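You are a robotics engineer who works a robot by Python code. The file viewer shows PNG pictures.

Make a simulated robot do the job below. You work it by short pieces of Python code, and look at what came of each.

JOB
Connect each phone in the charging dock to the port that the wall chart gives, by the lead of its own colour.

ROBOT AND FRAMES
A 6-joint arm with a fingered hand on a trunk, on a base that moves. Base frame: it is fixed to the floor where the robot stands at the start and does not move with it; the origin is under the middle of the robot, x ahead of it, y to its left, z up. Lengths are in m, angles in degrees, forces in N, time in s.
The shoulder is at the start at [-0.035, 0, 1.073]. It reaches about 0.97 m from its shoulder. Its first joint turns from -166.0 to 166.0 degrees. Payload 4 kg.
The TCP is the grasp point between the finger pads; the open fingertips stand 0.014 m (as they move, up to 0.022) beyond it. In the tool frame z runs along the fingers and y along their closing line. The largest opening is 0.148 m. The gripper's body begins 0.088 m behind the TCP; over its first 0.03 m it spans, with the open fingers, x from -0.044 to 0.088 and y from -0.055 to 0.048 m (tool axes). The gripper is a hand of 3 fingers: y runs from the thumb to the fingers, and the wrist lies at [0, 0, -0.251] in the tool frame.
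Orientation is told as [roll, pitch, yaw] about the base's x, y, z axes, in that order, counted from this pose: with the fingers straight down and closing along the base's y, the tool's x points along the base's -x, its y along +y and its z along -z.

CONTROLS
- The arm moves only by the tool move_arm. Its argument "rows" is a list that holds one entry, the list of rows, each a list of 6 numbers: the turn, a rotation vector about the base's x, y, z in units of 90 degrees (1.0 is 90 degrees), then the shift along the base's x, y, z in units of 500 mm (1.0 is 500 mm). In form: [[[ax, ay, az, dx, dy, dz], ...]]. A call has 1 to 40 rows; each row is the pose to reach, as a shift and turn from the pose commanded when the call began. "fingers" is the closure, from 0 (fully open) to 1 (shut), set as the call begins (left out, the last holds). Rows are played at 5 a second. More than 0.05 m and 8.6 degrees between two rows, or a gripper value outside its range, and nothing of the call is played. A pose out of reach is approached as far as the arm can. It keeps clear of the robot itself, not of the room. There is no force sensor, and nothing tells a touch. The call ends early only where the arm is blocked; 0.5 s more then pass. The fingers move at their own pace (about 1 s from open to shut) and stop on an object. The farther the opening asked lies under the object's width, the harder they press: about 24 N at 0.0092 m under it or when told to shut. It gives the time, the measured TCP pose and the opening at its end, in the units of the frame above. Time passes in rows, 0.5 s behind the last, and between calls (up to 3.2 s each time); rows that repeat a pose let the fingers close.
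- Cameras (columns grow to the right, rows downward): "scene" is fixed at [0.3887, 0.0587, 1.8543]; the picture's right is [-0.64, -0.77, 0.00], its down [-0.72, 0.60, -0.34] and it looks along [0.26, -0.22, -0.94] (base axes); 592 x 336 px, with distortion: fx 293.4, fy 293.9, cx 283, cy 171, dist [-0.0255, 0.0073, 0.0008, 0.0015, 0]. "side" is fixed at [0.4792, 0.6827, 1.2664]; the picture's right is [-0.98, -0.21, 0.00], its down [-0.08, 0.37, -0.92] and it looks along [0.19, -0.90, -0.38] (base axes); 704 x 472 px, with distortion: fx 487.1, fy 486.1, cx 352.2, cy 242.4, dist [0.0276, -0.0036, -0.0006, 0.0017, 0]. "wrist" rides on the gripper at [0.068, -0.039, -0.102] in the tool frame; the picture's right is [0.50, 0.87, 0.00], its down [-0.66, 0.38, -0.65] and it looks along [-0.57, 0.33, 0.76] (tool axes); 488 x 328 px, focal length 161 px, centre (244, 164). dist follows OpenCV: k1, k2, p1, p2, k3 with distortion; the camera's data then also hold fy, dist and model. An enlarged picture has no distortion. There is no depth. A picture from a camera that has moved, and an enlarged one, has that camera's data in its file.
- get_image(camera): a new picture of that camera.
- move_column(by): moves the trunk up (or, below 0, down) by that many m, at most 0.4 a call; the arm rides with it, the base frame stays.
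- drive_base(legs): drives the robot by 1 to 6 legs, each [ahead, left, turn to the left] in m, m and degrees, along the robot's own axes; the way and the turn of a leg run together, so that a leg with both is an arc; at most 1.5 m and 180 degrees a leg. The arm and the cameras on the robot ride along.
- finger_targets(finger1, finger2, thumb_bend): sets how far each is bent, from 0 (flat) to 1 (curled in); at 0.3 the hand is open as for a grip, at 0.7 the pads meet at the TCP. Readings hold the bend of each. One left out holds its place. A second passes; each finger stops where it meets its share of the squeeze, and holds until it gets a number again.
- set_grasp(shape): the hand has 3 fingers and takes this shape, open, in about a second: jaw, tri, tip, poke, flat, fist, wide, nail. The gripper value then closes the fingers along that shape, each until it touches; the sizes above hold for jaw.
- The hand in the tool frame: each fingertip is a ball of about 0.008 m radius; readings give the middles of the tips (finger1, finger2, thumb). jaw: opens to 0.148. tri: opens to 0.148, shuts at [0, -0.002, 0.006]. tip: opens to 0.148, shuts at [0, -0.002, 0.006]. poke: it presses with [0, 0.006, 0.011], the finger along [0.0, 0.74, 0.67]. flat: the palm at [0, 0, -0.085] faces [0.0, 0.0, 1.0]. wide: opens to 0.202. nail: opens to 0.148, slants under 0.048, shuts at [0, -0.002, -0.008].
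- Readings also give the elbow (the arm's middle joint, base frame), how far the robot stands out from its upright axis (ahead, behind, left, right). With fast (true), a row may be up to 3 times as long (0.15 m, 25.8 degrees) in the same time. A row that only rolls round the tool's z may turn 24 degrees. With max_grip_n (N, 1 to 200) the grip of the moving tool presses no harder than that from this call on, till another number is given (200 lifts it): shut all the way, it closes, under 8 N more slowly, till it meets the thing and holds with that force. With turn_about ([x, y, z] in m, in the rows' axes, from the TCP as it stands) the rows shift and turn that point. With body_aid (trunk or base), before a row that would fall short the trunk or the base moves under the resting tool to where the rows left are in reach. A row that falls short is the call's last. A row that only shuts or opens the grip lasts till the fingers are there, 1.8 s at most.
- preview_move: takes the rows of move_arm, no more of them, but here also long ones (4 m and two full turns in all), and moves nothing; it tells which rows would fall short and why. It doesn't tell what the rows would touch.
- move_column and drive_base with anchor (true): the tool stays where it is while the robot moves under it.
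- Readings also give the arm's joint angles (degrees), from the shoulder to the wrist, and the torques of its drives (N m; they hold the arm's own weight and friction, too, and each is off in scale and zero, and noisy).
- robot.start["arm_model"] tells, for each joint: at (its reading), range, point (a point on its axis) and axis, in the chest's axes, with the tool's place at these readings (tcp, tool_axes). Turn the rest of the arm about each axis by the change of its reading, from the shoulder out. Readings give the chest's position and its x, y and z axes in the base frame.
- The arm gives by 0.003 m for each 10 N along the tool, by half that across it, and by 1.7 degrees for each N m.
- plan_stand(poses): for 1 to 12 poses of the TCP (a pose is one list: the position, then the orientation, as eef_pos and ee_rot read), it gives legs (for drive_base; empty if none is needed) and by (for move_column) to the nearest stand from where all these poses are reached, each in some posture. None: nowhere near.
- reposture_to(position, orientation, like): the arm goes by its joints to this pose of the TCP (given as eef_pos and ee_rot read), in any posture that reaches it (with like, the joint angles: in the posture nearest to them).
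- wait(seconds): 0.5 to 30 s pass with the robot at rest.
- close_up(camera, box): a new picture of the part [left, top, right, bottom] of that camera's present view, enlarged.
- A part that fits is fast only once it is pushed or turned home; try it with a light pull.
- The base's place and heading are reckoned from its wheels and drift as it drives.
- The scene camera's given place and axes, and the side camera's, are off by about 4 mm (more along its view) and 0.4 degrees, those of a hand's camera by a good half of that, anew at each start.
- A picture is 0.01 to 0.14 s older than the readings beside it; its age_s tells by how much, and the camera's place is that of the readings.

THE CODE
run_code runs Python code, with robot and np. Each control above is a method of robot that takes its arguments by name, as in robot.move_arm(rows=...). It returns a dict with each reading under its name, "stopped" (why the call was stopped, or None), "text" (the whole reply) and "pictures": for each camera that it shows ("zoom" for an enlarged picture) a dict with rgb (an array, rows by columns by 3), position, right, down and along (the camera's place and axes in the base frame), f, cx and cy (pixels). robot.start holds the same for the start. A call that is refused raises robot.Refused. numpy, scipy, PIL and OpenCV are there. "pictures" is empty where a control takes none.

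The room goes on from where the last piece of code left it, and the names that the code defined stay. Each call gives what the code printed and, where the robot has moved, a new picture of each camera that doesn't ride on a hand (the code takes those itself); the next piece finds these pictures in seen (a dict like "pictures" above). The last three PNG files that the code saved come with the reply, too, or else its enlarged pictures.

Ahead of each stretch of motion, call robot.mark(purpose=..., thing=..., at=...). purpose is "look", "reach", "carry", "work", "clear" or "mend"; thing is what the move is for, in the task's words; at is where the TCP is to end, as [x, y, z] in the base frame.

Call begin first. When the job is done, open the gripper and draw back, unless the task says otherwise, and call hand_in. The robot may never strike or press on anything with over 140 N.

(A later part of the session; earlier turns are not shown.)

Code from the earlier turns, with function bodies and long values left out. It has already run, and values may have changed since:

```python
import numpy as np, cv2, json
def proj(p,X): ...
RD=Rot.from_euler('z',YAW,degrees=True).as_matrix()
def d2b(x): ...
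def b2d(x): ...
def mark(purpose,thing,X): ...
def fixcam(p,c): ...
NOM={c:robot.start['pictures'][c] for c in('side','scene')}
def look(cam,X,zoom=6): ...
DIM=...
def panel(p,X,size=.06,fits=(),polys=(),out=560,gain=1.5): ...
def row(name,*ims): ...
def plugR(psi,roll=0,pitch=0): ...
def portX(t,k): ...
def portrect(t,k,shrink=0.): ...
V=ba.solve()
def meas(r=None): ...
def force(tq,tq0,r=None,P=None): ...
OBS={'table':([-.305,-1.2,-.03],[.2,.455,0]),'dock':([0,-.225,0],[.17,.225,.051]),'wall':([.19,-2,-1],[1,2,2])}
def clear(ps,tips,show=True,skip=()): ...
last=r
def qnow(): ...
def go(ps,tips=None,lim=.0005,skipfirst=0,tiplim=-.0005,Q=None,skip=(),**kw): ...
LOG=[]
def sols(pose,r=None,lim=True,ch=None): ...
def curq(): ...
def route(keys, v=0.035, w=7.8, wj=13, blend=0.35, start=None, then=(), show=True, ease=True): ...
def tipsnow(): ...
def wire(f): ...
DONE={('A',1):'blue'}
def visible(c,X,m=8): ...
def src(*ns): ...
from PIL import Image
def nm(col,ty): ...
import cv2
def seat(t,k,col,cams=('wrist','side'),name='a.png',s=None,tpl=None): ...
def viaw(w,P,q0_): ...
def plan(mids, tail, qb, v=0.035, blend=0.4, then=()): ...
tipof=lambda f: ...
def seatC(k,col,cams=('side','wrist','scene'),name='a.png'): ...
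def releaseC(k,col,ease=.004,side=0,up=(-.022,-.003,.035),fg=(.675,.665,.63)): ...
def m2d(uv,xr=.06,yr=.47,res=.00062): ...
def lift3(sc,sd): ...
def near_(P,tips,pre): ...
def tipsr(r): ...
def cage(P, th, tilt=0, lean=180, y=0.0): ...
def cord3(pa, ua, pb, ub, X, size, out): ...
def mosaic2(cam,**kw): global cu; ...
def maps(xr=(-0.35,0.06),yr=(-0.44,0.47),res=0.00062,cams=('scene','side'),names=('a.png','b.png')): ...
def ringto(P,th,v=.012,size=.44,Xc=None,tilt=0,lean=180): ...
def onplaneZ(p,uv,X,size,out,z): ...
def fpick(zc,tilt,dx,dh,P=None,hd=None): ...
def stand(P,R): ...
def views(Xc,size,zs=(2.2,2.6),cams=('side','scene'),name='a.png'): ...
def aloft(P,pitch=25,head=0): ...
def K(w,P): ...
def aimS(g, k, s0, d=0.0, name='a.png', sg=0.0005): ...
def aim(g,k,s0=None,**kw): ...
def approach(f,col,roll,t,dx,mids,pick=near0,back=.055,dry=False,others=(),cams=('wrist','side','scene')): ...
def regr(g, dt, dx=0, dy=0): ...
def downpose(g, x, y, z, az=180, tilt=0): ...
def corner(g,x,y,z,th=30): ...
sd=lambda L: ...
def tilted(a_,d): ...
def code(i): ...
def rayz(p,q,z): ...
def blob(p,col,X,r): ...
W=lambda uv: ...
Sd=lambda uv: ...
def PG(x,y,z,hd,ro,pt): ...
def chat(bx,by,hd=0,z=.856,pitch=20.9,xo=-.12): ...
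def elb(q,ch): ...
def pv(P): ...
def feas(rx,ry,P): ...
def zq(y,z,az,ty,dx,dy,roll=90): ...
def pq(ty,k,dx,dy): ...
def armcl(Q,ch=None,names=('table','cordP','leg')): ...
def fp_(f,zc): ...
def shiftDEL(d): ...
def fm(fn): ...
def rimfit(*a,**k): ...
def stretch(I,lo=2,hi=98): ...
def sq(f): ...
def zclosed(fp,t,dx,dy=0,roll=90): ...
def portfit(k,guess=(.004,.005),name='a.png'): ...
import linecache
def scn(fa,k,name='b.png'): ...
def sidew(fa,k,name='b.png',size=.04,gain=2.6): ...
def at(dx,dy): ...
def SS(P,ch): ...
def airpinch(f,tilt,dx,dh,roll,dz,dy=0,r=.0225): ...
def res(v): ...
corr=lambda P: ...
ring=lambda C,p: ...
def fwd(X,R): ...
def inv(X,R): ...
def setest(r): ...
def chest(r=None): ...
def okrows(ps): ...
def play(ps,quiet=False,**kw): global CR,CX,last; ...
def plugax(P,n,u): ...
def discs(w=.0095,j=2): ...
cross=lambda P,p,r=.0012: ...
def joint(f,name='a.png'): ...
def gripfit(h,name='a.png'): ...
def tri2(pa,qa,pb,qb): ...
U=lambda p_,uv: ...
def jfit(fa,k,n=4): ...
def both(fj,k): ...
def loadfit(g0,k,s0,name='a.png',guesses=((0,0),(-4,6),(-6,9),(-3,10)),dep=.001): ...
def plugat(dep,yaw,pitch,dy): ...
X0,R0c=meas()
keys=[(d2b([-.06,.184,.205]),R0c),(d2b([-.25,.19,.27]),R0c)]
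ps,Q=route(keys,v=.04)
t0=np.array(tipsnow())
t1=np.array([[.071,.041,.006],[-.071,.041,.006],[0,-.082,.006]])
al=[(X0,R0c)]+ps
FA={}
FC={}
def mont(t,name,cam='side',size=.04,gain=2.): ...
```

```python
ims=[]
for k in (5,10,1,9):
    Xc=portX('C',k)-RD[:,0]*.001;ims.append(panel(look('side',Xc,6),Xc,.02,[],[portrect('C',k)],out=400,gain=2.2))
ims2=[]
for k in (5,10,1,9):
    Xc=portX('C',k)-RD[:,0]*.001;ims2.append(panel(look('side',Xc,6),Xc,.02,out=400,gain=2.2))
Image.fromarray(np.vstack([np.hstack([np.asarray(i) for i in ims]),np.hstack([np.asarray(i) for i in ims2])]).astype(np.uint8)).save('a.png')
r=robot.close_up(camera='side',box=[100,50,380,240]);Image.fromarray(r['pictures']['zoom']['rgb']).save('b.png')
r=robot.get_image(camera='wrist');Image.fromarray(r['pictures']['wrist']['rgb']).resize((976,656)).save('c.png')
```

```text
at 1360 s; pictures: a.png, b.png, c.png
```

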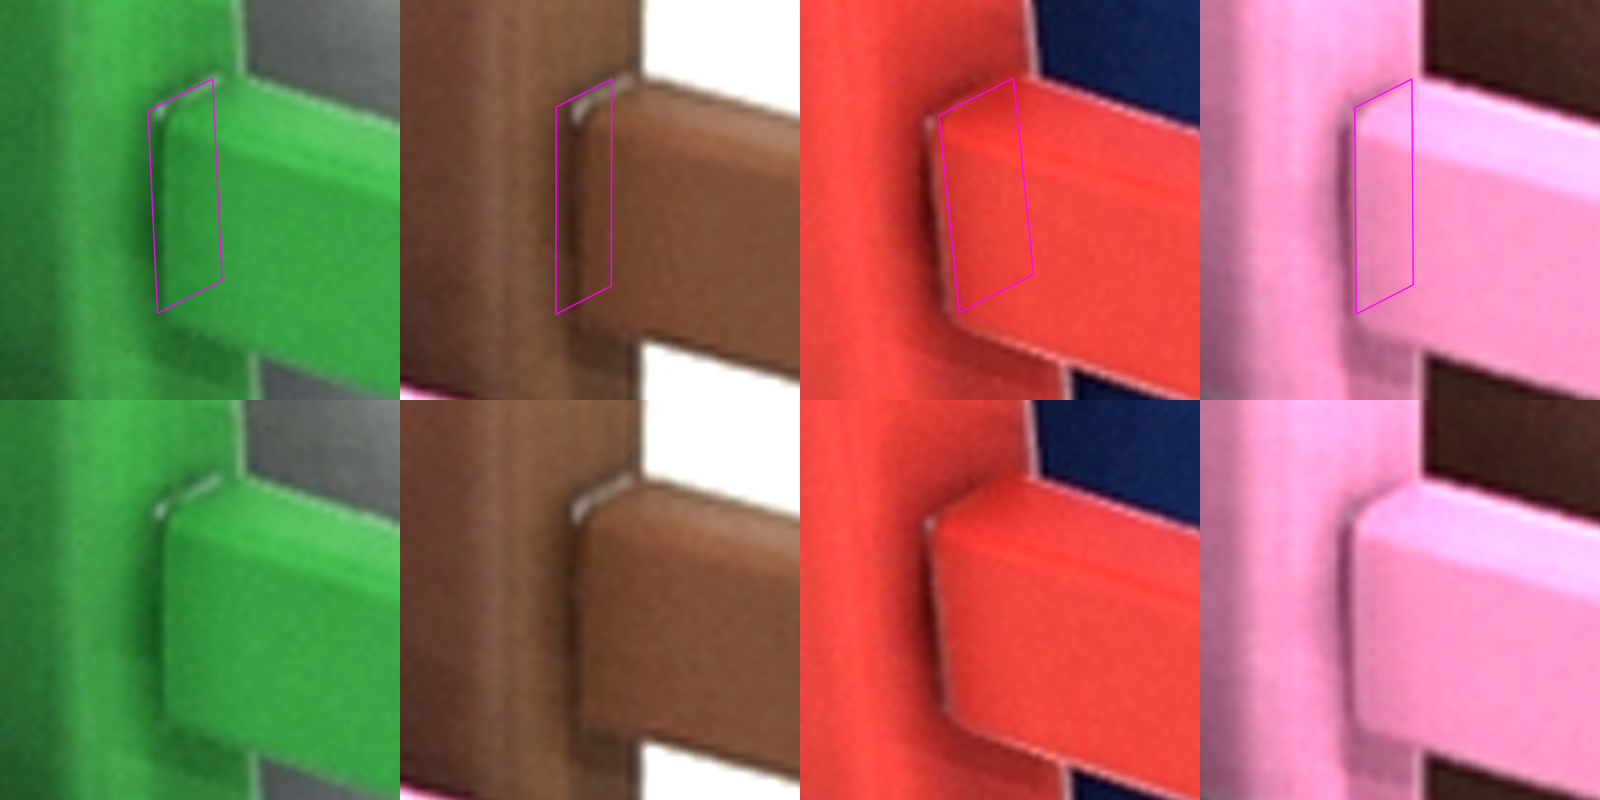

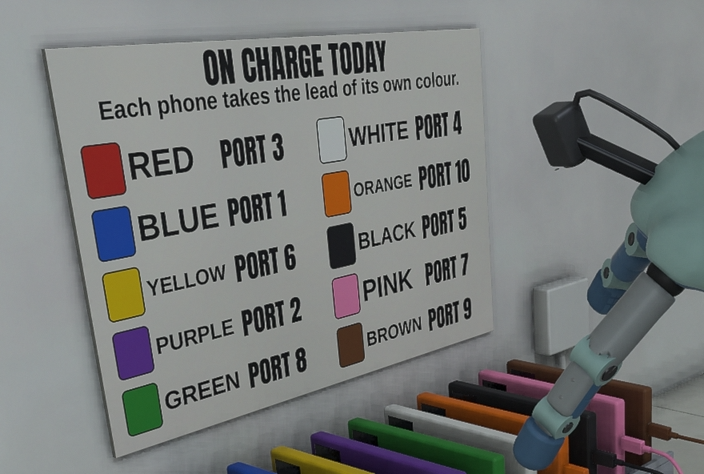

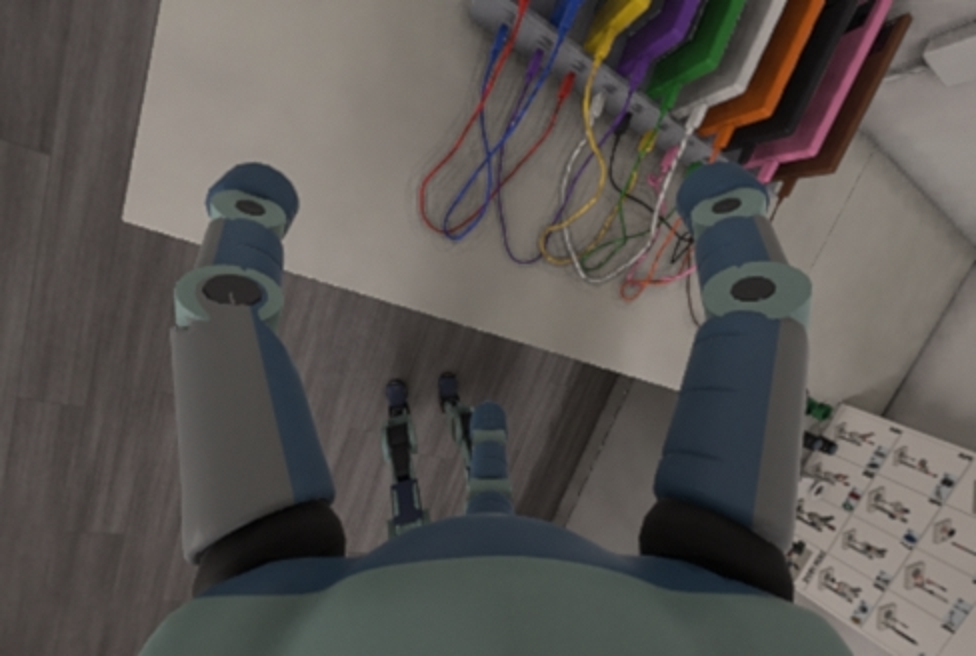

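```python
import re
for k in range(1,11):
    yk=(5.5-k)*.042;out=[]
    for r_ in LOG:
        if 'est' not in r_: continue
        Xe=b2d(r_['est'][0])
        if abs(Xe[1]-yk)<.012 and -.035<Xe[0]<.01 and .075<Xe[2]<.105:
            d_=(np.array(r_['eef_pos'])-r_['est'][0])@RD
            out.append((r_['t'],round(Xe[0]*1e3,1),round(d_[0]*1e3,1)))
    print(k,DONE[('C',k)],out[-9:])
ks=[k for k in linecache.cache if re.fullmatch(r'code\d+',k)]
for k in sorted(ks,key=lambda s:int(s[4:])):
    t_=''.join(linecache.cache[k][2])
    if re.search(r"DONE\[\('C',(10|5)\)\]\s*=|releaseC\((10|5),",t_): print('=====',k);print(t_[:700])
```

```text
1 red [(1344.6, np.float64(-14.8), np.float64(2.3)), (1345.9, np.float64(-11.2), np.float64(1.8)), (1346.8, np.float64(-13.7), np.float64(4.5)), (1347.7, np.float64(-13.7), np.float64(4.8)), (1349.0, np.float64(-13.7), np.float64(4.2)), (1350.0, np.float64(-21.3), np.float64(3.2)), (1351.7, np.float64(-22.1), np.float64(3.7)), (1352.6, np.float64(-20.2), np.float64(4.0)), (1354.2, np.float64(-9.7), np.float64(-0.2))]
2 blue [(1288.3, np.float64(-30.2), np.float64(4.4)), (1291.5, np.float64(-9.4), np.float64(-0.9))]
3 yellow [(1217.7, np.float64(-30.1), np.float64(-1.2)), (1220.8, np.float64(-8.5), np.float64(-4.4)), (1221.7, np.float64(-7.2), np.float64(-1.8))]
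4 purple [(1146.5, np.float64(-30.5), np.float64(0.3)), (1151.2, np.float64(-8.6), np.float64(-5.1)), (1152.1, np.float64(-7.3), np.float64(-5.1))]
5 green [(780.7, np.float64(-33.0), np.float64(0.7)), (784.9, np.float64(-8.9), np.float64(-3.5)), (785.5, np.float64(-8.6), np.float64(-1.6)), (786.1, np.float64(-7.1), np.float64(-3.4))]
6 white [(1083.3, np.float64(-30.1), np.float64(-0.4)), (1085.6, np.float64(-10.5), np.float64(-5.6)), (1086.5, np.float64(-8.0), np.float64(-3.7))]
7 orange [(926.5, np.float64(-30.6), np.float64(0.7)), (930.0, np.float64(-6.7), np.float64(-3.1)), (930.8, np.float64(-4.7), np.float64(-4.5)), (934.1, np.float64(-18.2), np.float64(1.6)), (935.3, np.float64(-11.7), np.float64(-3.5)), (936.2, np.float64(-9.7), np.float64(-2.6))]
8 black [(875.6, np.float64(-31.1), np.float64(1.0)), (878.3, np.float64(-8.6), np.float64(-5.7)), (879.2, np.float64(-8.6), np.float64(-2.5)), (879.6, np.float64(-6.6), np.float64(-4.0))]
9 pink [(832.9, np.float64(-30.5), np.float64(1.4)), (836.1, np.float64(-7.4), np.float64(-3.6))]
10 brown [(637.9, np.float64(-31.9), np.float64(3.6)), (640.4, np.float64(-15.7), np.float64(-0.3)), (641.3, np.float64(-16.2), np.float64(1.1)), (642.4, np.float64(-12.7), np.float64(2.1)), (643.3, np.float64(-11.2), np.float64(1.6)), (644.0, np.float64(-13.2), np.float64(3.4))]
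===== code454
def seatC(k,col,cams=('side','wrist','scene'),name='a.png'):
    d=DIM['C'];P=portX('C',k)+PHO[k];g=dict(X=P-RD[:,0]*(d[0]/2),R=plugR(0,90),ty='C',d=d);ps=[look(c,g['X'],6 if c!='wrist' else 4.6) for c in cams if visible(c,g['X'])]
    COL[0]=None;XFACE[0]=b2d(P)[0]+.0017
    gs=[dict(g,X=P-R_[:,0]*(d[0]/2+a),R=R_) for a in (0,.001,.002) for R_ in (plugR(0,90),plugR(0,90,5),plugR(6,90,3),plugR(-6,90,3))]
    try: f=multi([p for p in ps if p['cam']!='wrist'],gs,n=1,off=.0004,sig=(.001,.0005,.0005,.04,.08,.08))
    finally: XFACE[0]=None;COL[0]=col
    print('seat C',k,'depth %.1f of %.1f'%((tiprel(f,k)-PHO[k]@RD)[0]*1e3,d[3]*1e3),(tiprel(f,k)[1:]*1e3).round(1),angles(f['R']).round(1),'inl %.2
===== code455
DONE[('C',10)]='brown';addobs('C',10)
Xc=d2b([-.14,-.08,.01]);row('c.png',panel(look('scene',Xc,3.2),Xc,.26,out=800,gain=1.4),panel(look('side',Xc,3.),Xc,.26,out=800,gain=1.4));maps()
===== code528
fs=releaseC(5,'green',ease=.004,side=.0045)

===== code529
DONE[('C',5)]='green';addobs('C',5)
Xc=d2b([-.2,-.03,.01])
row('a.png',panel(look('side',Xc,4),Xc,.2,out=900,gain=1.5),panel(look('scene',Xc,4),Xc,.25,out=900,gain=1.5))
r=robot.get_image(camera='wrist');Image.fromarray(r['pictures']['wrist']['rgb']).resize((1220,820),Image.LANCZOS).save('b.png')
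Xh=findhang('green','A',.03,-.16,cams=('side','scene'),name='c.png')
at 1360 s; pictures: none, as the robot has not moved
```

```python
from scipy.ndimage import map_coordinates,gaussian_filter1d
tiles=[];res_=.00005;ys=np.arange(.011,-.011,-res_);zs=np.arange(.012,-.012,-res_);prof={}
for k in range(1,11):
    Pk=portX('C',k);acc=0
    for rep in range(3):
        p=look('side',Pk,6);G=Pk+ys[None,:,None]*RD[:,1]+zs[:,None,None]*RD[:,2];uv=proj(p,G.reshape(-1,3)).reshape(len(zs),len(ys),2).astype(np.float32)
        acc=acc+cv2.remap(p['rgb'].astype(np.float32),uv[...,0],uv[...,1],cv2.INTER_CUBIC)/3
    prof[k]=acc;l=acc.mean(2);lo,hi=np.percentile(l,[1,97]);tiles.append(np.clip((acc/acc[200:280,230:300].max(2).mean())*170,0,255).astype(np.uint8))
im=np.vstack([np.hstack(tiles[:5]),np.hstack(tiles[5:])]);Image.fromarray(im).resize((1650,720),Image.LANCZOS).save('a.png')
for k in range(1,11):
    a=prof[k];sel=(zs<.002)&(zs>-.003);l=gaussian_filter1d(np.log(a[sel].mean(0).max(1)+3),2);g=np.gradient(l);w=(ys<.006)&(ys>.0005);i=np.where(w)[0][g[w].argmax()]
    sel=(zs>.0085)&(zs<.0115);c=gaussian_filter1d(a[sel].mean(0),2,axis=0);g2=np.linalg.norm(np.gradient(c,axis=0),axis=1);w=(ys<-.002)&(ys>-.010);j=np.where(w)[0][g2[w].argmax()]
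    cp=b2d(p['position']);sl=(cp[1]-(5.5-k)*.042)/(.006-cp[0])
    print(k,DONE[('C',k)],'slope %.2f plug edge %.2f phone far edge %.2f diff %.2f'%(sl,ys[i]*1e3,ys[j]*1e3,(ys[i]-ys[j])*1e3))
```

```text
1 red slope 0.86 plug edge 3.35 phone far edge -4.25 diff 7.60
2 blue slope 0.93 plug edge 4.25 phone far edge -3.45 diff 7.70
3 yellow slope 1.00 plug edge 4.55 phone far edge -3.20 diff 7.75
4 purple slope 1.08 plug edge 4.30 phone far edge -3.25 diff 7.55
5 green slope 1.15 plug edge 1.80 phone far edge -5.05 diff 6.85
6 white slope 1.22 plug edge 4.15 phone far edge -2.85 diff 7.00
7 orange slope 1.29 plug edge 2.95 phone far edge -4.05 diff 7.00
8 black slope 1.36 plug edge 4.30 phone far edge -2.20 diff 6.50
9 pink slope 1.43 plug edge 2.80 phone far edge -3.45 diff 6.25
10 brown slope 1.50 plug edge 0.75 phone far edge -5.65 diff 6.40
at 1360 s; pictures: a.png
```

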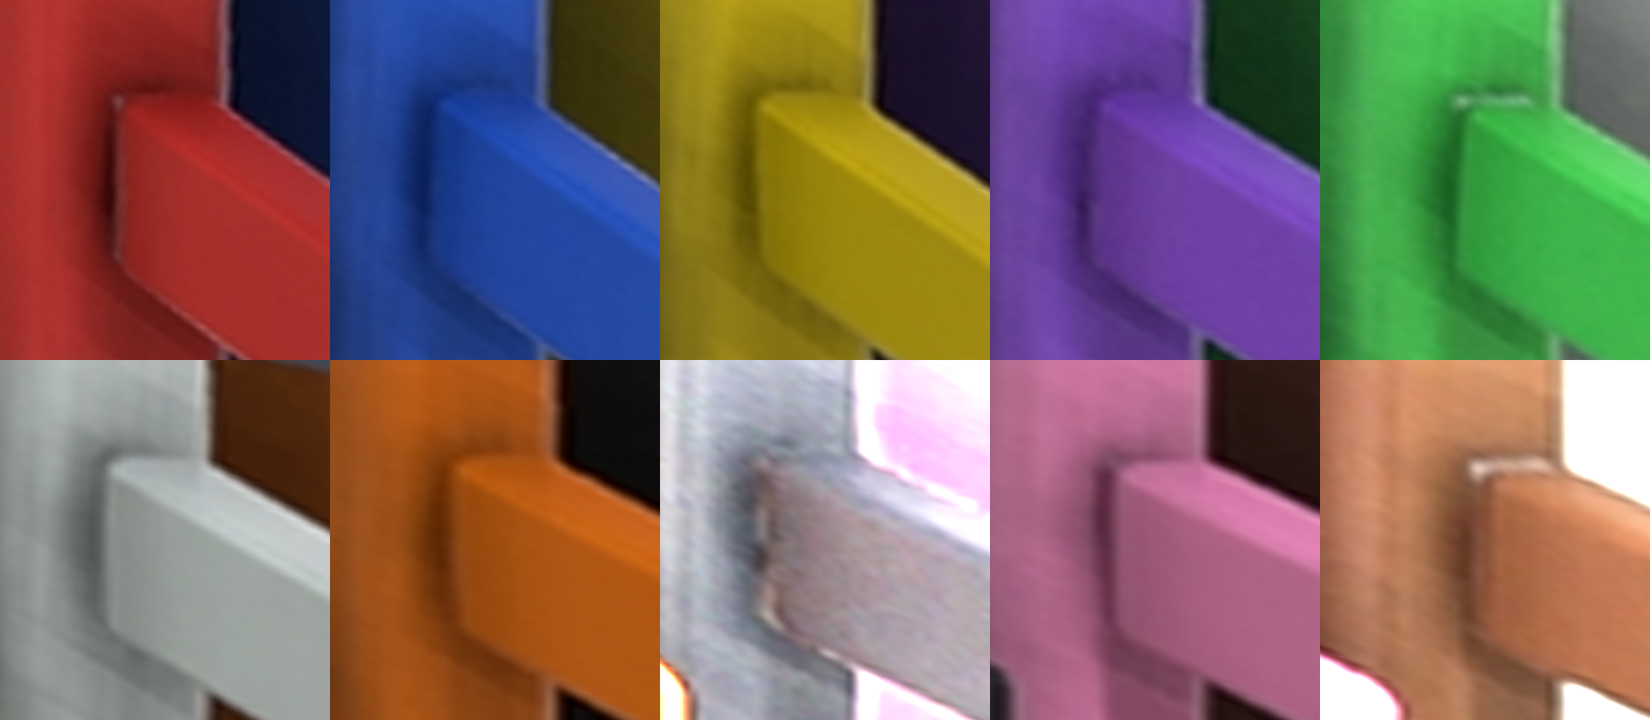

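```python
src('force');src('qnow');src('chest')
keep=last
try:
    for k in range(1,11):
        yk=(5.5-k)*.042;L_=[r_ for r_ in LOG if 'est' in r_ and abs(b2d(r_['est'][0])[1]-yk)<.012 and -.035<b2d(r_['est'][0])[0]<.01 and .075<b2d(r_['est'][0])[2]<.105]
        if k==1: L_=L_[-3:]
        out=[]
        for r_ in L_[1:]:
            last=r_;F=force(r_['joint torques'],L_[0]['joint torques'],P=np.array(r_['eef_pos']))@RD;out.append('%.0f: x%.1f F%s'%(r_['t'],b2d(r_['est'][0])[0]*1e3,F.round(1).tolist()))
        print(k,DONE[('C',k)],' | '.join(out))
finally: last=keep
```

```text
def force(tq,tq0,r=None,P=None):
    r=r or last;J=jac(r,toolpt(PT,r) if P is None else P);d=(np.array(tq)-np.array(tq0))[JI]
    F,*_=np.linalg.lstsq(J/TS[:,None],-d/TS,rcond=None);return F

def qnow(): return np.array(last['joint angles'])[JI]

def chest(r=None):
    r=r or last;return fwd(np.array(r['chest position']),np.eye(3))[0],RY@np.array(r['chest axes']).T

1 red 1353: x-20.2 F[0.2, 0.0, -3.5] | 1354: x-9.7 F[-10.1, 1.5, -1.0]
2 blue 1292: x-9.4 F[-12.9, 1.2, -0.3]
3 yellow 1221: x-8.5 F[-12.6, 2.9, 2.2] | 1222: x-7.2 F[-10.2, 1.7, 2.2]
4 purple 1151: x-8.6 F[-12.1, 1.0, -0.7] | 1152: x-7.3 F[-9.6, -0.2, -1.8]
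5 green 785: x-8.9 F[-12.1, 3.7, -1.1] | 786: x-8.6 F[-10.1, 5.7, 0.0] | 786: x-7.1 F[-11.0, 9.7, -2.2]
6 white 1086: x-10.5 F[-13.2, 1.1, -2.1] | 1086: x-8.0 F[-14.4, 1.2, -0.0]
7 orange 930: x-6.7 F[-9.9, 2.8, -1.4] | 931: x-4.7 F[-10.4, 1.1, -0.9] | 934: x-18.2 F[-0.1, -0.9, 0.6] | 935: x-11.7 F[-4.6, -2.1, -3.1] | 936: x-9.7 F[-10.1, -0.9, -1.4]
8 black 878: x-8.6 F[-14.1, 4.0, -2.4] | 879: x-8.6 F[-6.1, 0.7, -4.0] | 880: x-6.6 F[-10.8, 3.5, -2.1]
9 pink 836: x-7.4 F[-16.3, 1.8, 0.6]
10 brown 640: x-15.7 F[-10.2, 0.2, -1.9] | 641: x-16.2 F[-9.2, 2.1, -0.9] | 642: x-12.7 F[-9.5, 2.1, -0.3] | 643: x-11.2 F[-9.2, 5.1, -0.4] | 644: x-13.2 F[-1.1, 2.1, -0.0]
at 1360 s; pictures: none, as the robot has not moved
```

```python
ims=[]
for k in (4,5,6,7,9,10):
    Xc=portX('C',k)-RD[:,0]*.004
    if visible('wrist',Xc):
        p=look('wrist',Xc,6);ims.append(np.asarray(panel(p,Xc,.045,out=500,gain=2.)));print(k,((p['position']-Xc)@RD).round(2))
while len(ims)<6: ims.append(np.zeros_like(ims[0]))
Image.fromarray(np.vstack([np.hstack(ims[:3]),np.hstack(ims[3:])])).save('a.png')
mont('C','b.png',cam='scene',size=.045,gain=1.8)
```

```text
4 [-0.24  0.17  0.31]
5 [-0.24  0.21  0.31]
6 [-0.24  0.25  0.31]
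7 [-0.24  0.3   0.31]
9 [-0.24  0.38  0.31]
10 [-0.24  0.42  0.31]
at 1360 s; pictures: a.png, b.png
```

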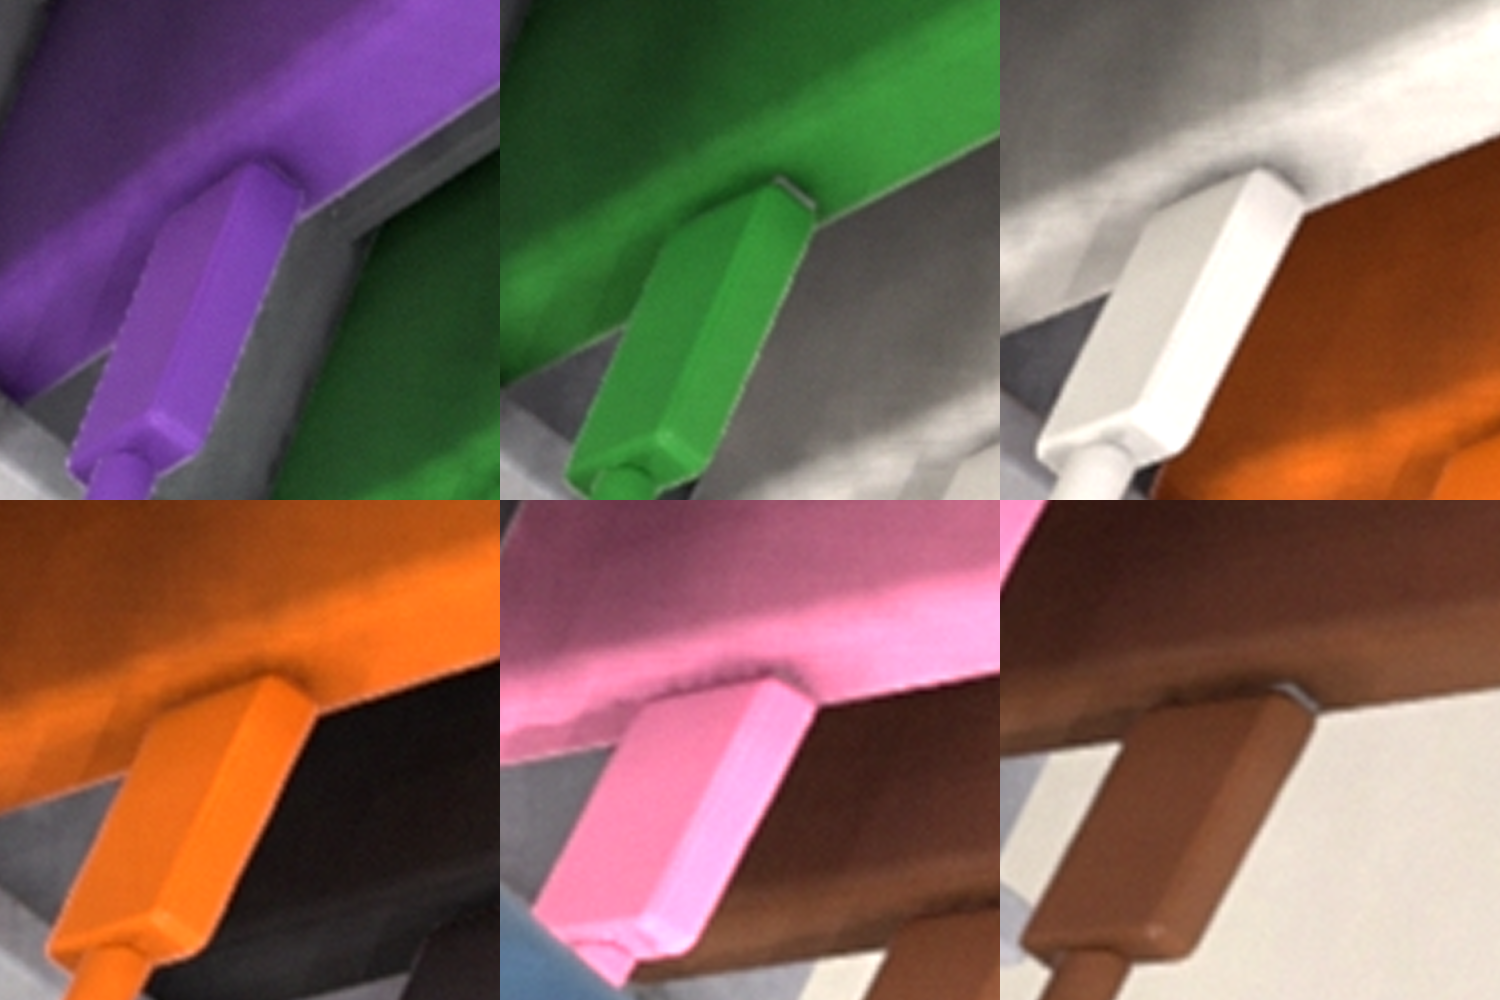

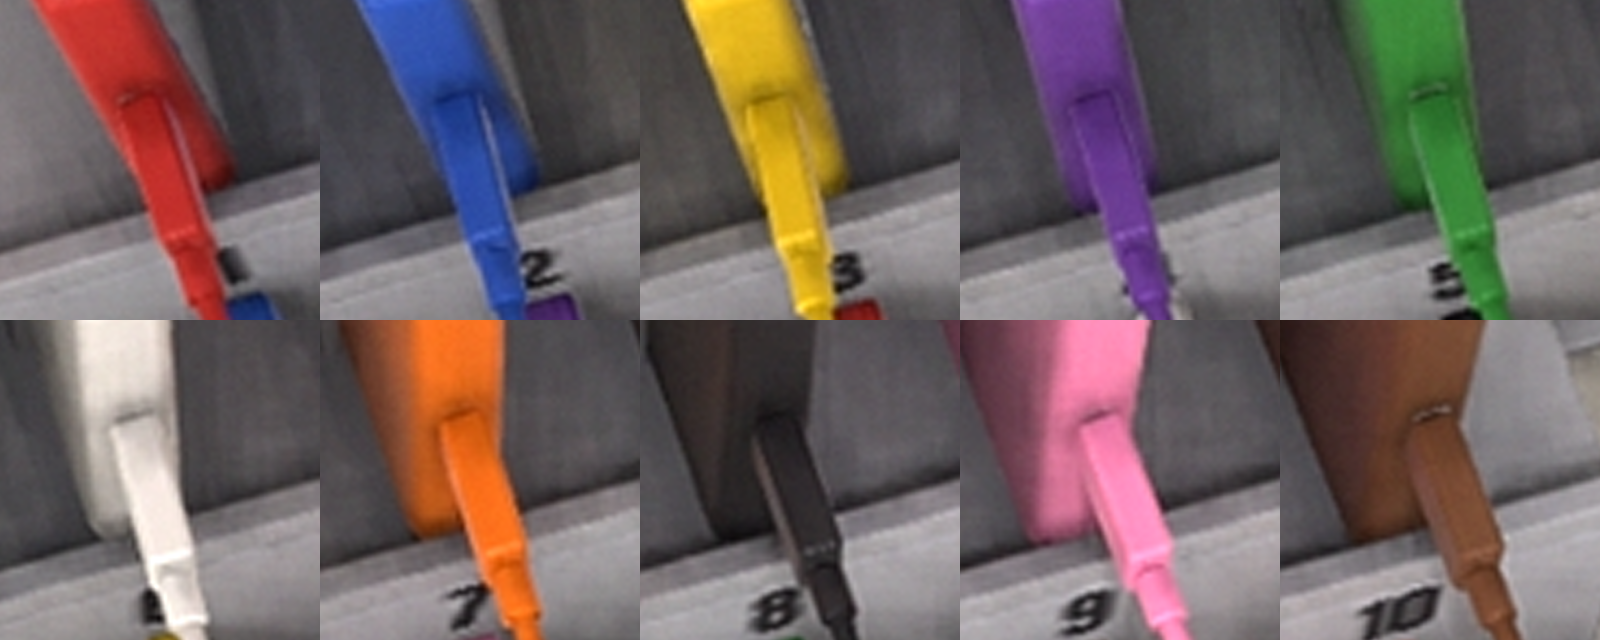

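```python
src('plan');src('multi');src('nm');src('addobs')
def homeplug(k,dy=0,pitch=2): 
    R_=plugR(0,90,pitch);return dict(X=portX('C',k)+RD@np.array([0,dy,0])+R_[:,0]*(.006-.0179),R=R_,ty='C',d=DIM['C'])
TL=[np.array([.0108,.0067,.006]),np.array([-.0136,.0078,.006]),np.array([0,-.0212,.0065])]
for k,dy in ((5,-.001),(10,-.0016)):
    for t in (32,36):
        Xg,Rg=zclosed(homeplug(k,dy),t,-.0088,.001);Xg=Xg+RD@np.array([0,-.005,0])
        print(k,t,(b2d(Xg)*1e3).round(1),[q.round().tolist() for q in sols((Xg,Rg),lim=False)])
        clear([(Xg+RD@np.array([-.012,0,.03])*u,Rg) for u in (1,.6,.3,0)],TL)
print(qnow())
```

```text
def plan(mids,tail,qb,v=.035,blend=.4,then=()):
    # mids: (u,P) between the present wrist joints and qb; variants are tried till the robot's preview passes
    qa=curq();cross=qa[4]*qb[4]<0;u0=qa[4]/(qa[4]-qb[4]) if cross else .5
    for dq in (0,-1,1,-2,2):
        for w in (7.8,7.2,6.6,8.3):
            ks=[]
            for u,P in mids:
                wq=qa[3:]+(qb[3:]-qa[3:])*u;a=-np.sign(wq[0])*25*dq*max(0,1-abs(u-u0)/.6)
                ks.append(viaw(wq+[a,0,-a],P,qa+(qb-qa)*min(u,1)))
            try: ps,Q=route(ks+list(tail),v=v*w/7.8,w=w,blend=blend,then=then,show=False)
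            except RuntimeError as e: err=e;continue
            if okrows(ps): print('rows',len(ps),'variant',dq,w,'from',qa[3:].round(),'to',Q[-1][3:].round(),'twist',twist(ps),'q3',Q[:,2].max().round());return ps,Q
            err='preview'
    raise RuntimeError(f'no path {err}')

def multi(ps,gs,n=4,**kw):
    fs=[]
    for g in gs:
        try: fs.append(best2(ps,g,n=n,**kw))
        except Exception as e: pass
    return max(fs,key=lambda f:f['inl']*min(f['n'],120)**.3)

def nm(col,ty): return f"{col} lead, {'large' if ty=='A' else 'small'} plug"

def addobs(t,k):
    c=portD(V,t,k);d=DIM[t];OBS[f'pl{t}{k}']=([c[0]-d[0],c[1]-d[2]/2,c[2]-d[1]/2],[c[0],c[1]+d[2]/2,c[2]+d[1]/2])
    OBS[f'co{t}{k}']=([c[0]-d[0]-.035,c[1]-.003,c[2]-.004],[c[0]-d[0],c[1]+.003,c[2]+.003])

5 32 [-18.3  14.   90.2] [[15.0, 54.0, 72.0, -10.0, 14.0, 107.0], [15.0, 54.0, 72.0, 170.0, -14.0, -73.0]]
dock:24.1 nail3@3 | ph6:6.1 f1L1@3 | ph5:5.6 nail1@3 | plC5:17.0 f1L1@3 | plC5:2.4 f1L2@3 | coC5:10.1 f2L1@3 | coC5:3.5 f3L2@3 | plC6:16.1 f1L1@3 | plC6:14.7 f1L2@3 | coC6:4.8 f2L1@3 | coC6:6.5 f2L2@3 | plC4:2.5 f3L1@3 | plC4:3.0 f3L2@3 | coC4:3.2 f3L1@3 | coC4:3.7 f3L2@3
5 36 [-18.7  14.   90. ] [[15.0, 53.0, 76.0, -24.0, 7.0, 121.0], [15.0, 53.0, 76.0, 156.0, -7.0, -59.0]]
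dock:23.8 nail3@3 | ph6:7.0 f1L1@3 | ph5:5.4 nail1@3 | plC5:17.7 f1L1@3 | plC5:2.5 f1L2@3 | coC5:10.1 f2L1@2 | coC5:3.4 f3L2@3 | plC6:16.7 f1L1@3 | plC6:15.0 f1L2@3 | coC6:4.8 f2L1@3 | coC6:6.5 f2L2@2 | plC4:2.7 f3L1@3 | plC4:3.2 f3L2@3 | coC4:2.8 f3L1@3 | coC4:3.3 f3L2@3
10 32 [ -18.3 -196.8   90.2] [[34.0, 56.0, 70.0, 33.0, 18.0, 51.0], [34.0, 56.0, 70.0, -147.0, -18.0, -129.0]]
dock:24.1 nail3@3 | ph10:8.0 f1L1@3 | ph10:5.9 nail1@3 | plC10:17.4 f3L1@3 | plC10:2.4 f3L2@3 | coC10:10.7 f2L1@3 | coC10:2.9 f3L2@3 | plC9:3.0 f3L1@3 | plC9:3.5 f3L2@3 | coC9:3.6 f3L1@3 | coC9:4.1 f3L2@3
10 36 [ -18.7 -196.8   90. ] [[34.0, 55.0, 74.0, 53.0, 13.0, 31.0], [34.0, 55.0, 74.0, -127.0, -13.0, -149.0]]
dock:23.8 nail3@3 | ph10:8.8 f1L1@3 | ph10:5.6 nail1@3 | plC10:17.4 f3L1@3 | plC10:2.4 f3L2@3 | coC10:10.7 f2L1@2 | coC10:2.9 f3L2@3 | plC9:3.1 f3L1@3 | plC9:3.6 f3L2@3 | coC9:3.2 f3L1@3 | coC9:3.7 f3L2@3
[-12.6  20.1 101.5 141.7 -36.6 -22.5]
at 1360 s; pictures: none, as the robot has not moved
```

```python
keep=last
try:
    for k in range(1,11):
        yk=(5.5-k)*.042;L_=[r_ for r_ in LOG if 'est' in r_ and abs(b2d(r_['est'][0])[1]-yk)<.012 and -.05<b2d(r_['est'][0])[0]<.01 and .008<b2d(r_['est'][0])[2]<.04]
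        out=[];r0=None
        for r_ in L_:
            if r0 is None or r_['t']-prev>9: r0=r_;out.append('[%.0f x%.1f]'%(r_['t'],b2d(r_['est'][0])[0]*1e3))
            else:
                last=r_;F=force(r_['joint torques'],r0['joint torques'],P=np.array(r_['eef_pos']))@RD;out.append('x%.1f F%.0f,%.0f'%(b2d(r_['est'][0])[0]*1e3,F[0],F[1]))
            prev=r_['t']
        print(k,DONE[('A',k)],' | '.join(out[-14:]))
finally: last=keep
tiles=[];ys=np.arange(.012,-.012,-res_);zs=np.arange(.013,-.013,-res_)
for k in range(1,11):
    Pk=portX('A',k);p=look('side',Pk,6);G=Pk+ys[None,:,None]*RD[:,1]+zs[:,None,None]*RD[:,2];uv=proj(p,G.reshape(-1,3)).reshape(len(zs),len(ys),2).astype(np.float32)
    a=cv2.remap(p['rgb'].astype(np.float32),uv[...,0],uv[...,1],cv2.INTER_CUBIC);tiles.append(np.clip(a*1.9,0,255).astype(np.uint8))
    sel=(zs<.0)&(zs>-.005);c=gaussian_filter1d(a[sel].mean(0),2,axis=0);g2=np.linalg.norm(np.gradient(c,axis=0),axis=1);w=(ys<.0065)&(ys>.001);j=np.where(w)[0][g2[w].argmax()];print(k,'front edge %.2f'%(ys[j]*1e3),end='; ')
im=np.vstack([np.hstack(tiles[:5]),np.hstack(tiles[5:])]);Image.fromarray(im).resize((1650,715),Image.LANCZOS).save('a.png')
mont('A','b.png',cam='scene',size=.045,gain=1.8)
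```

```text
1 blue [259 x-36.8] | x-31.5 F1,0 | x-26.0 F-2,1 | x-21.0 F-7,1 | x-15.5 F-10,1 | x-12.0 F-15,0 | x-20.0 F-1,2 | x-20.0 F-3,-2 | x-25.5 F2,0 | x-28.0 F1,2 | x-18.0 F-11,0 | x-24.0 F-3,2 | x-24.0 F-1,0
2 purple [992 x-40.8] | [1177 x-40.4] | x-16.5 F-16,3 | x-27.0 F-6,-2 | x-15.8 F-17,2 | x-24.0 F-5,-5 | x-24.3 F-4,-3 | x-24.3 F-6,-3 | x-18.3 F-13,-5 | x-16.1 F-8,-2 | x-21.1 F-2,0 | x-21.1 F-4,-2
3 red [586 x-39.0] | x-39.0 F-1,-0 | [602 x-38.7] | x-16.1 F-9,-2 | x-15.1 F-11,4 | x-26.6 F-6,1 | x-16.6 F-19,2 | x-27.6 F-6,-1 | x-20.1 F-17,3
4 white [488 x-38.3] | x-14.6 F-10,-0 | x-12.6 F-13,3 | x-23.1 F-0,2 | x-15.6 F-10,2 | [1110 x-39.5] | x-15.6 F-15,5 | x-14.3 F-13,3
5 black [448 x-39.8] | x-16.2 F-9,2
6 yellow [185 x-28.5] | x-28.5 F-1,-1 | x-29.9 F-1,-0 | x-29.4 F1,-0 | x-29.4 F-0,-0 | x-28.5 F-3,1 | x-28.5 F-1,-0 | x-36.5 F-1,-2 | [319 x-37.7] | x-15.1 F-10,-1
7 pink [396 x-39.0] | [409 x-37.9] | x-17.4 F-15,-0 | x-24.9 F-6,-1 | x-15.9 F-11,2 | [902 x-25.4] | x-22.9 F-3,-0 | x-17.9 F-12,2 | x-16.1 F-16,0 | x-17.7 F-8,-2 | x-15.5 F-15,1 | x-22.7 F-2,-1
8 green [812 x-38.2] | x-15.6 F-11,2 | x-14.1 F-14,3
9 brown [540 x-43.2] | x-20.8 F-14,0
10 orange [360 x-38.0] | x-16.3 F-16,3
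1 front edge 3.40; 2 front edge 3.45; 3 front edge 3.05; 4 front edge 2.90; 5 front edge 2.95; 6 front edge 4.05; 7 front edge 3.05; 8 front edge 2.85; 9 front edge 3.20; 10 front edge 2.95;
at 1360 s; pictures: a.png, b.png
```

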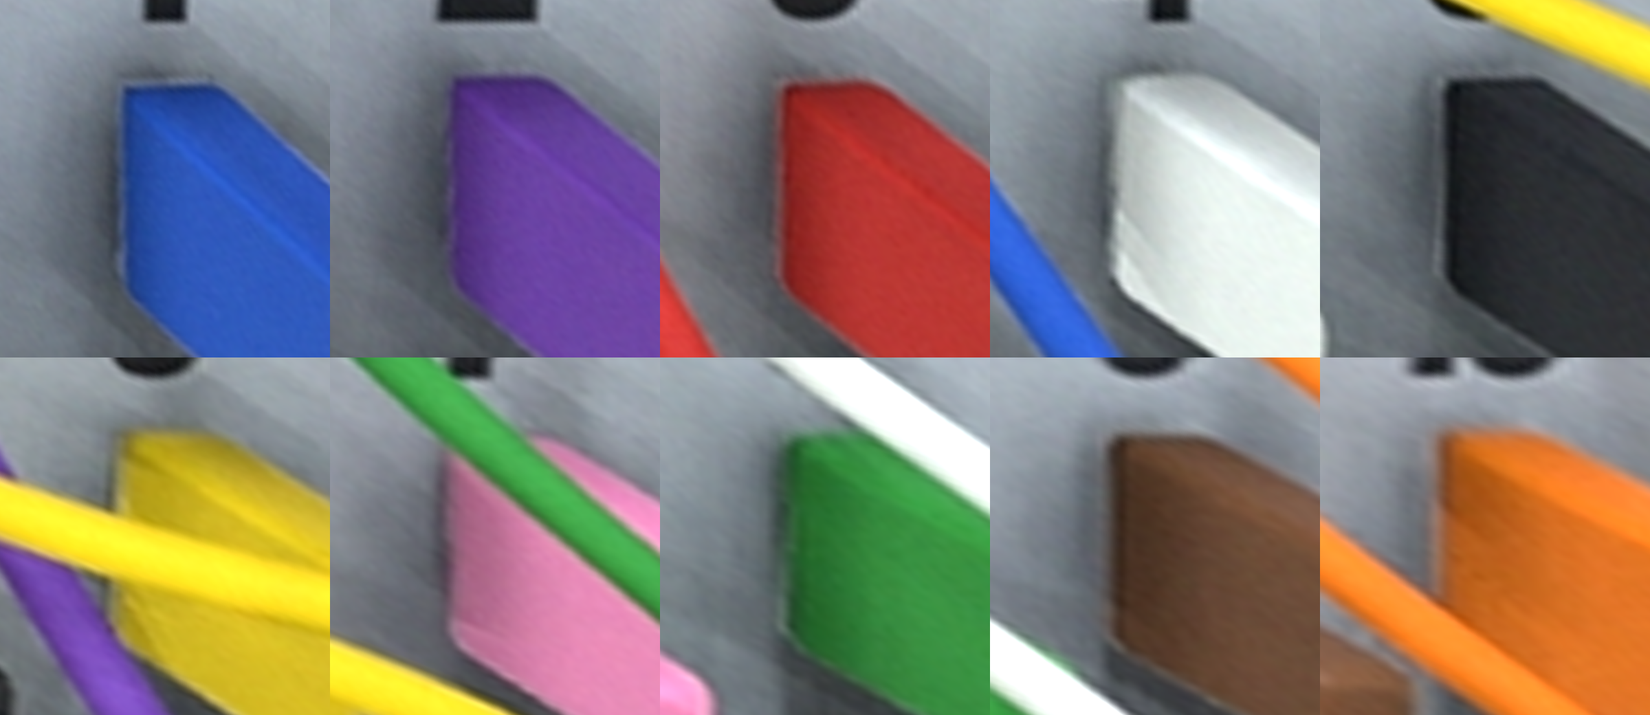

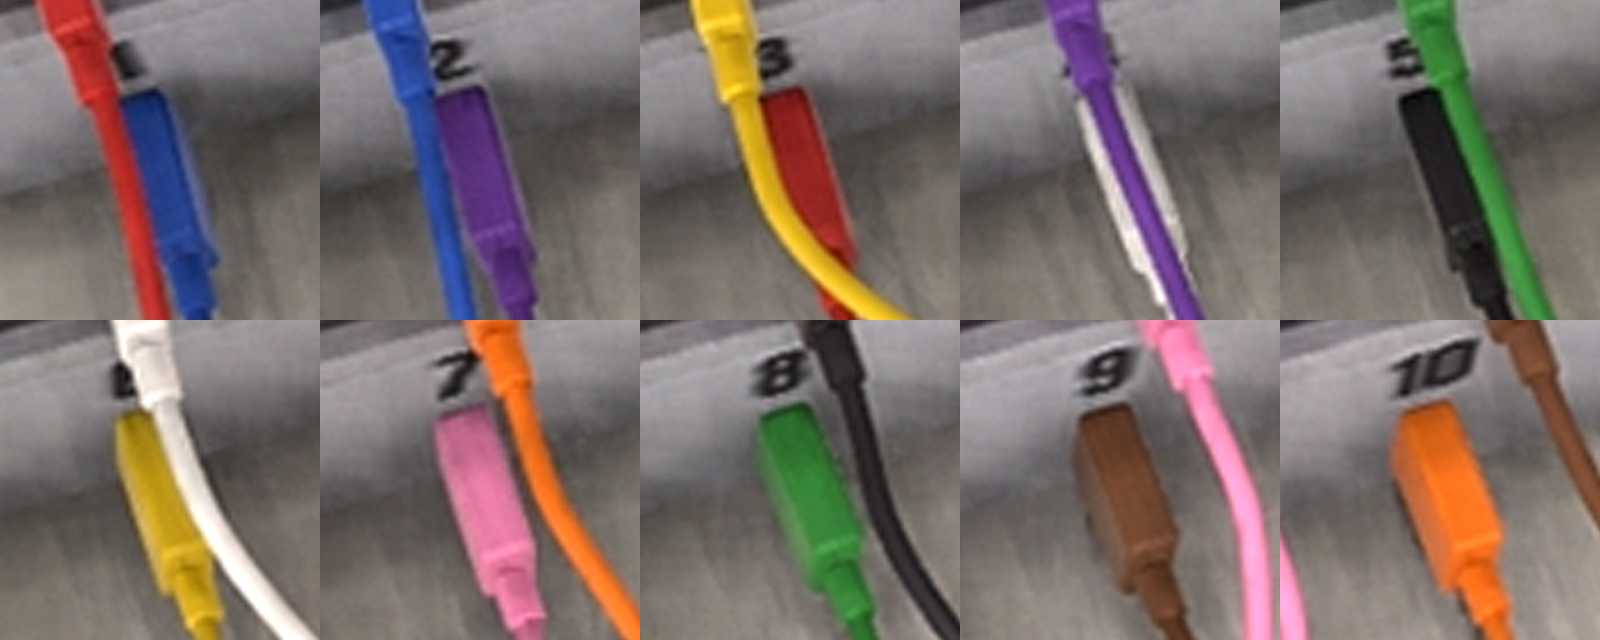

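```python
k=10;fpB=homeplug(10,-.0016)
Xg,Rg=zclosed(fpB,31,-.0088,.001);Xg=Xg+RD@np.array([0,-.005,0]);Xh=Xg+RD@np.array([-.008,0,.028])
qb=[q for q in sols((Xh,Rg)) if q[4]>0][0];print(qb.round())
ps,Q=plan([(.5,d2b([-.16,0,.245])),(.93,d2b([-.055,-.18,.17]))],[(Xh,Rg)],qb,v=.04)
print(Q.round());print([(b2d(p_[0])*1e3).round().tolist() for p_ in ps])
TJ=[np.array([.0147,.0084,.006]),np.array([-.0147,.0084,.006]),np.array([0,-.017,.006])]
clear(ps[:6],tipsnow());clear(ps,TJ)
```

```text
[34. 52. 72. 29. 21. 55.]
Traceback (most recent call last):
  File "code890", line 4, in <module>
    ps,Q=plan([(.5,d2b([-.16,0,.245])),(.93,d2b([-.055,-.18,.17]))],[(Xh,Rg)],qb,v=.04)
         ~~~~^^^^^^^^^^^^^^^^^^^^^^^^^^^^^^^^^^^^^^^^^^^^^^^^^^^^^^^^^^^^^^^^^^^^^^^^^^
  File "code396", line 18, in plan
    raise RuntimeError(f'no path {err}')
RuntimeError: no path key 0 out of reach []
at 1360 s; pictures: none, as the robot has not moved
```

```python
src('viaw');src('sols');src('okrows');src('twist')
qa=curq()
for u in (.3,.4,.5,.6,.7):
    ks=viaw(qa[3:]+(qb[3:]-qa[3:])*u,d2b([-.16,0,.245]),qa+(qb-qa)*u);print(u,(RD.T@ks[1][:,2]).round(2),[q.round().tolist() for q in sols(ks,lim=False)])
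```

```text
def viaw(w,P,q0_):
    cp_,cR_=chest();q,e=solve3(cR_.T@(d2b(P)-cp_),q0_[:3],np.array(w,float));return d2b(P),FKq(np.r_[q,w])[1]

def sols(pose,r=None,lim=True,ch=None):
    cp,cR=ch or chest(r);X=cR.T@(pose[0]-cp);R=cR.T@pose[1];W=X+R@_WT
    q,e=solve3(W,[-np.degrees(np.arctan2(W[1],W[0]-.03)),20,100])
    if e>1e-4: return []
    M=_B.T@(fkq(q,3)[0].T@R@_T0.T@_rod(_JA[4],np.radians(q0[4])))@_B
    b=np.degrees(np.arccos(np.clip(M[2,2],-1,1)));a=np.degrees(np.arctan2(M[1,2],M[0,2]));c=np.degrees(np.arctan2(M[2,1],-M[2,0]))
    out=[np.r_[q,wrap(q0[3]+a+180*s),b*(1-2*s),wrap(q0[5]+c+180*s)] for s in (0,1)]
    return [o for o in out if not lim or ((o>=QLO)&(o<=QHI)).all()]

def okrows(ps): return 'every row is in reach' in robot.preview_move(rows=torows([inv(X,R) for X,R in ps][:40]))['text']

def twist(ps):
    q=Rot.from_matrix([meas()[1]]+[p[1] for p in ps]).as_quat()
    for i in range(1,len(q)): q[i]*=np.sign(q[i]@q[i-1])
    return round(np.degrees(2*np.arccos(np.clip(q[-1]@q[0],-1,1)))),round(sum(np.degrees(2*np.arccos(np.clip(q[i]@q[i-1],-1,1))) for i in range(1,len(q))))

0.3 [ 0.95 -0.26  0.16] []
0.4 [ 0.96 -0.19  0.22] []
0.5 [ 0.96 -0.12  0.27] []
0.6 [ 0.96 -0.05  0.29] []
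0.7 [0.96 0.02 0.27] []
at 1360 s; pictures: none, as the robot has not moved
```

```python
ps,Q=plan([(.5,(-.16,0,.235)),(.93,(-.055,-.18,.17))],[(Xh,Rg)],qb,v=.04)
print(Q.round());print([(b2d(p_[0])*1e3).round().tolist() for p_ in ps])
TJ=[np.array([.0147,.0084,.006]),np.array([-.0147,.0084,.006]),np.array([0,-.017,.006])]
clear(ps[:6],tipsnow());clear(ps,TJ);print(list(OBS))
```

```text
rows 15 variant 0 7.8 from [142. -36. -22.] to [29. 21. 55.] twist (7, 25) q3 113.0
[[-12.  19. 103. 139. -35. -21.]
 [-10.  19. 106. 132. -31. -16.]
 [ -6.  19. 110. 122. -26.  -9.]
 [ -1.  19. 112. 112. -21.  -2.]
 [  4.  19. 113. 102. -16.   5.]
 [  9.  21. 113.  92. -11.  12.]
 [ 14.  23. 111.  83.  -6.  18.]
 [ 19.  26. 108.  74.  -2.  24.]
 [ 23.  29. 104.  65.   2.  30.]
 [ 27.  33.  99.  57.   7.  36.]
 [ 30.  37.  93.  48.  11.  41.]
 [ 33.  41.  87.  41.  15.  47.]
 [ 34.  46.  79.  34.  18.  51.]
 [ 34.  51.  74.  30.  20.  54.]
 [ 34.  52.  72.  29.  21.  55.]]
[[-246.0, 182.0, 269.0], [-235.0, 157.0, 264.0], [-219.0, 124.0, 258.0], [-202.0, 89.0, 251.0], [-186.0, 55.0, 245.0], [-170.0, 22.0, 238.0], [-153.0, -11.0, 230.0], [-135.0, -43.0, 219.0], [-116.0, -75.0, 208.0], [-98.0, -106.0, 197.0], [-80.0, -138.0, 185.0], [-61.0, -164.0, 169.0], [-43.0, -186.0, 148.0], [-31.0, -194.0, 126.0], [-26.0, -197.0, 118.0]]

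ph10:19.4 f1L1@14 | ph10:10.5 nail1@14 | plC10:10.7 nail3@14 | coC10:20.3 f2L1@14 | coC10:9.7 nail2@14 | plC9:29.5 f3L1@14 | plC9:28.4 f3L2@14 | coC9:30.0 f3L1@14 | coC9:29.6 f3L2@14
['table', 'dock', 'wall', 'ph1', 'ph2', 'ph3', 'ph4', 'ph5', 'ph6', 'ph7', 'ph8', 'ph9', 'ph10', 'plA1', 'plA6', 'coA1', 'coA6', 'plA10', 'coA10', 'tab2', 'parts', 'plA5', 'coA5', 'plA9', 'coA9', 'plA3', 'coA3', 'plC10', 'coC10', 'plC5', 'coC5', 'plA8', 'coA8', 'plC9', 'coC9', 'plC8', 'coC8', 'plA7', 'coA7', 'plC7', 'coC7', 'leg', 'plC6', 'coC6', 'plA4', 'coA4', 'plC4', 'coC4', 'plA2', 'coA2', 'plC3', 'coC3', 'plC2', 'coC2', 'plC1', 'coC1']
at 1360 s; pictures: scene, side
```

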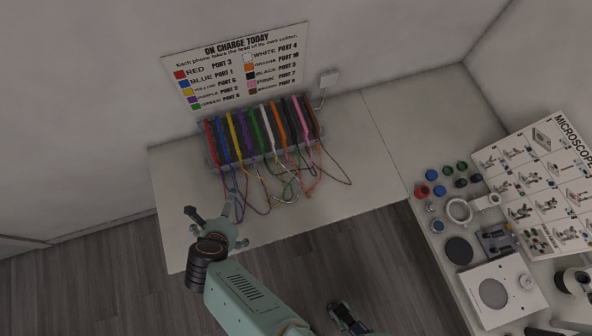

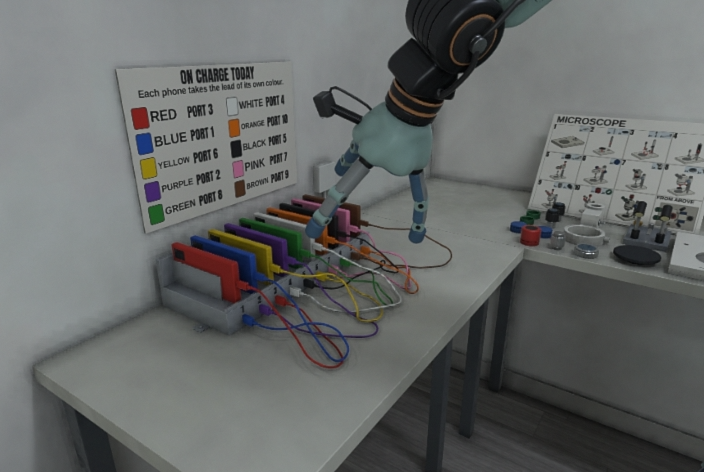

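```python
print(last['shape'])
mark('reach',nm('brown','C'),Xg);go(ps,tips=TJ,Q=Q,fingers=.88)
P=portX('C',10);pw=look('wrist',P-RD[:,0]*.008,4.6)
row('a.png',panel(pw,P-RD[:,0]*.008,.045,[],wire(fpB)[:6]+[portrect('C',10)],out=750,gain=2.2),panel(look('wrist',P,6),P,.022,out=750,gain=2.4));print(((pw['position']-P)@RD).round(3))
```

```text
nail
ph10:19.4 f1L1@14 | ph10:10.5 nail1@14 | plC10:10.7 nail3@14 | coC10:20.3 f2L1@14 | coC10:9.7 nail2@14 | plC9:29.5 f3L1@14 | plC9:28.4 f3L2@14 | coC9:30.0 f3L1@14 | coC9:29.6 f3L2@14
t 1364.0  D [ -26.2 -196.8  118.3] read-cmd [ 0.6 -1.9  1. ] bend [0.71, 0.71, 0.58] tips [[14.5, 9.0, -8.1], [-14.9, 8.4, -7.6], [-0.6, -17.5, -7.7]] F [-11.    0.6  10.2]
[-0.031  0.03   0.156]
at 1364 s; pictures: scene, side, a.png
```

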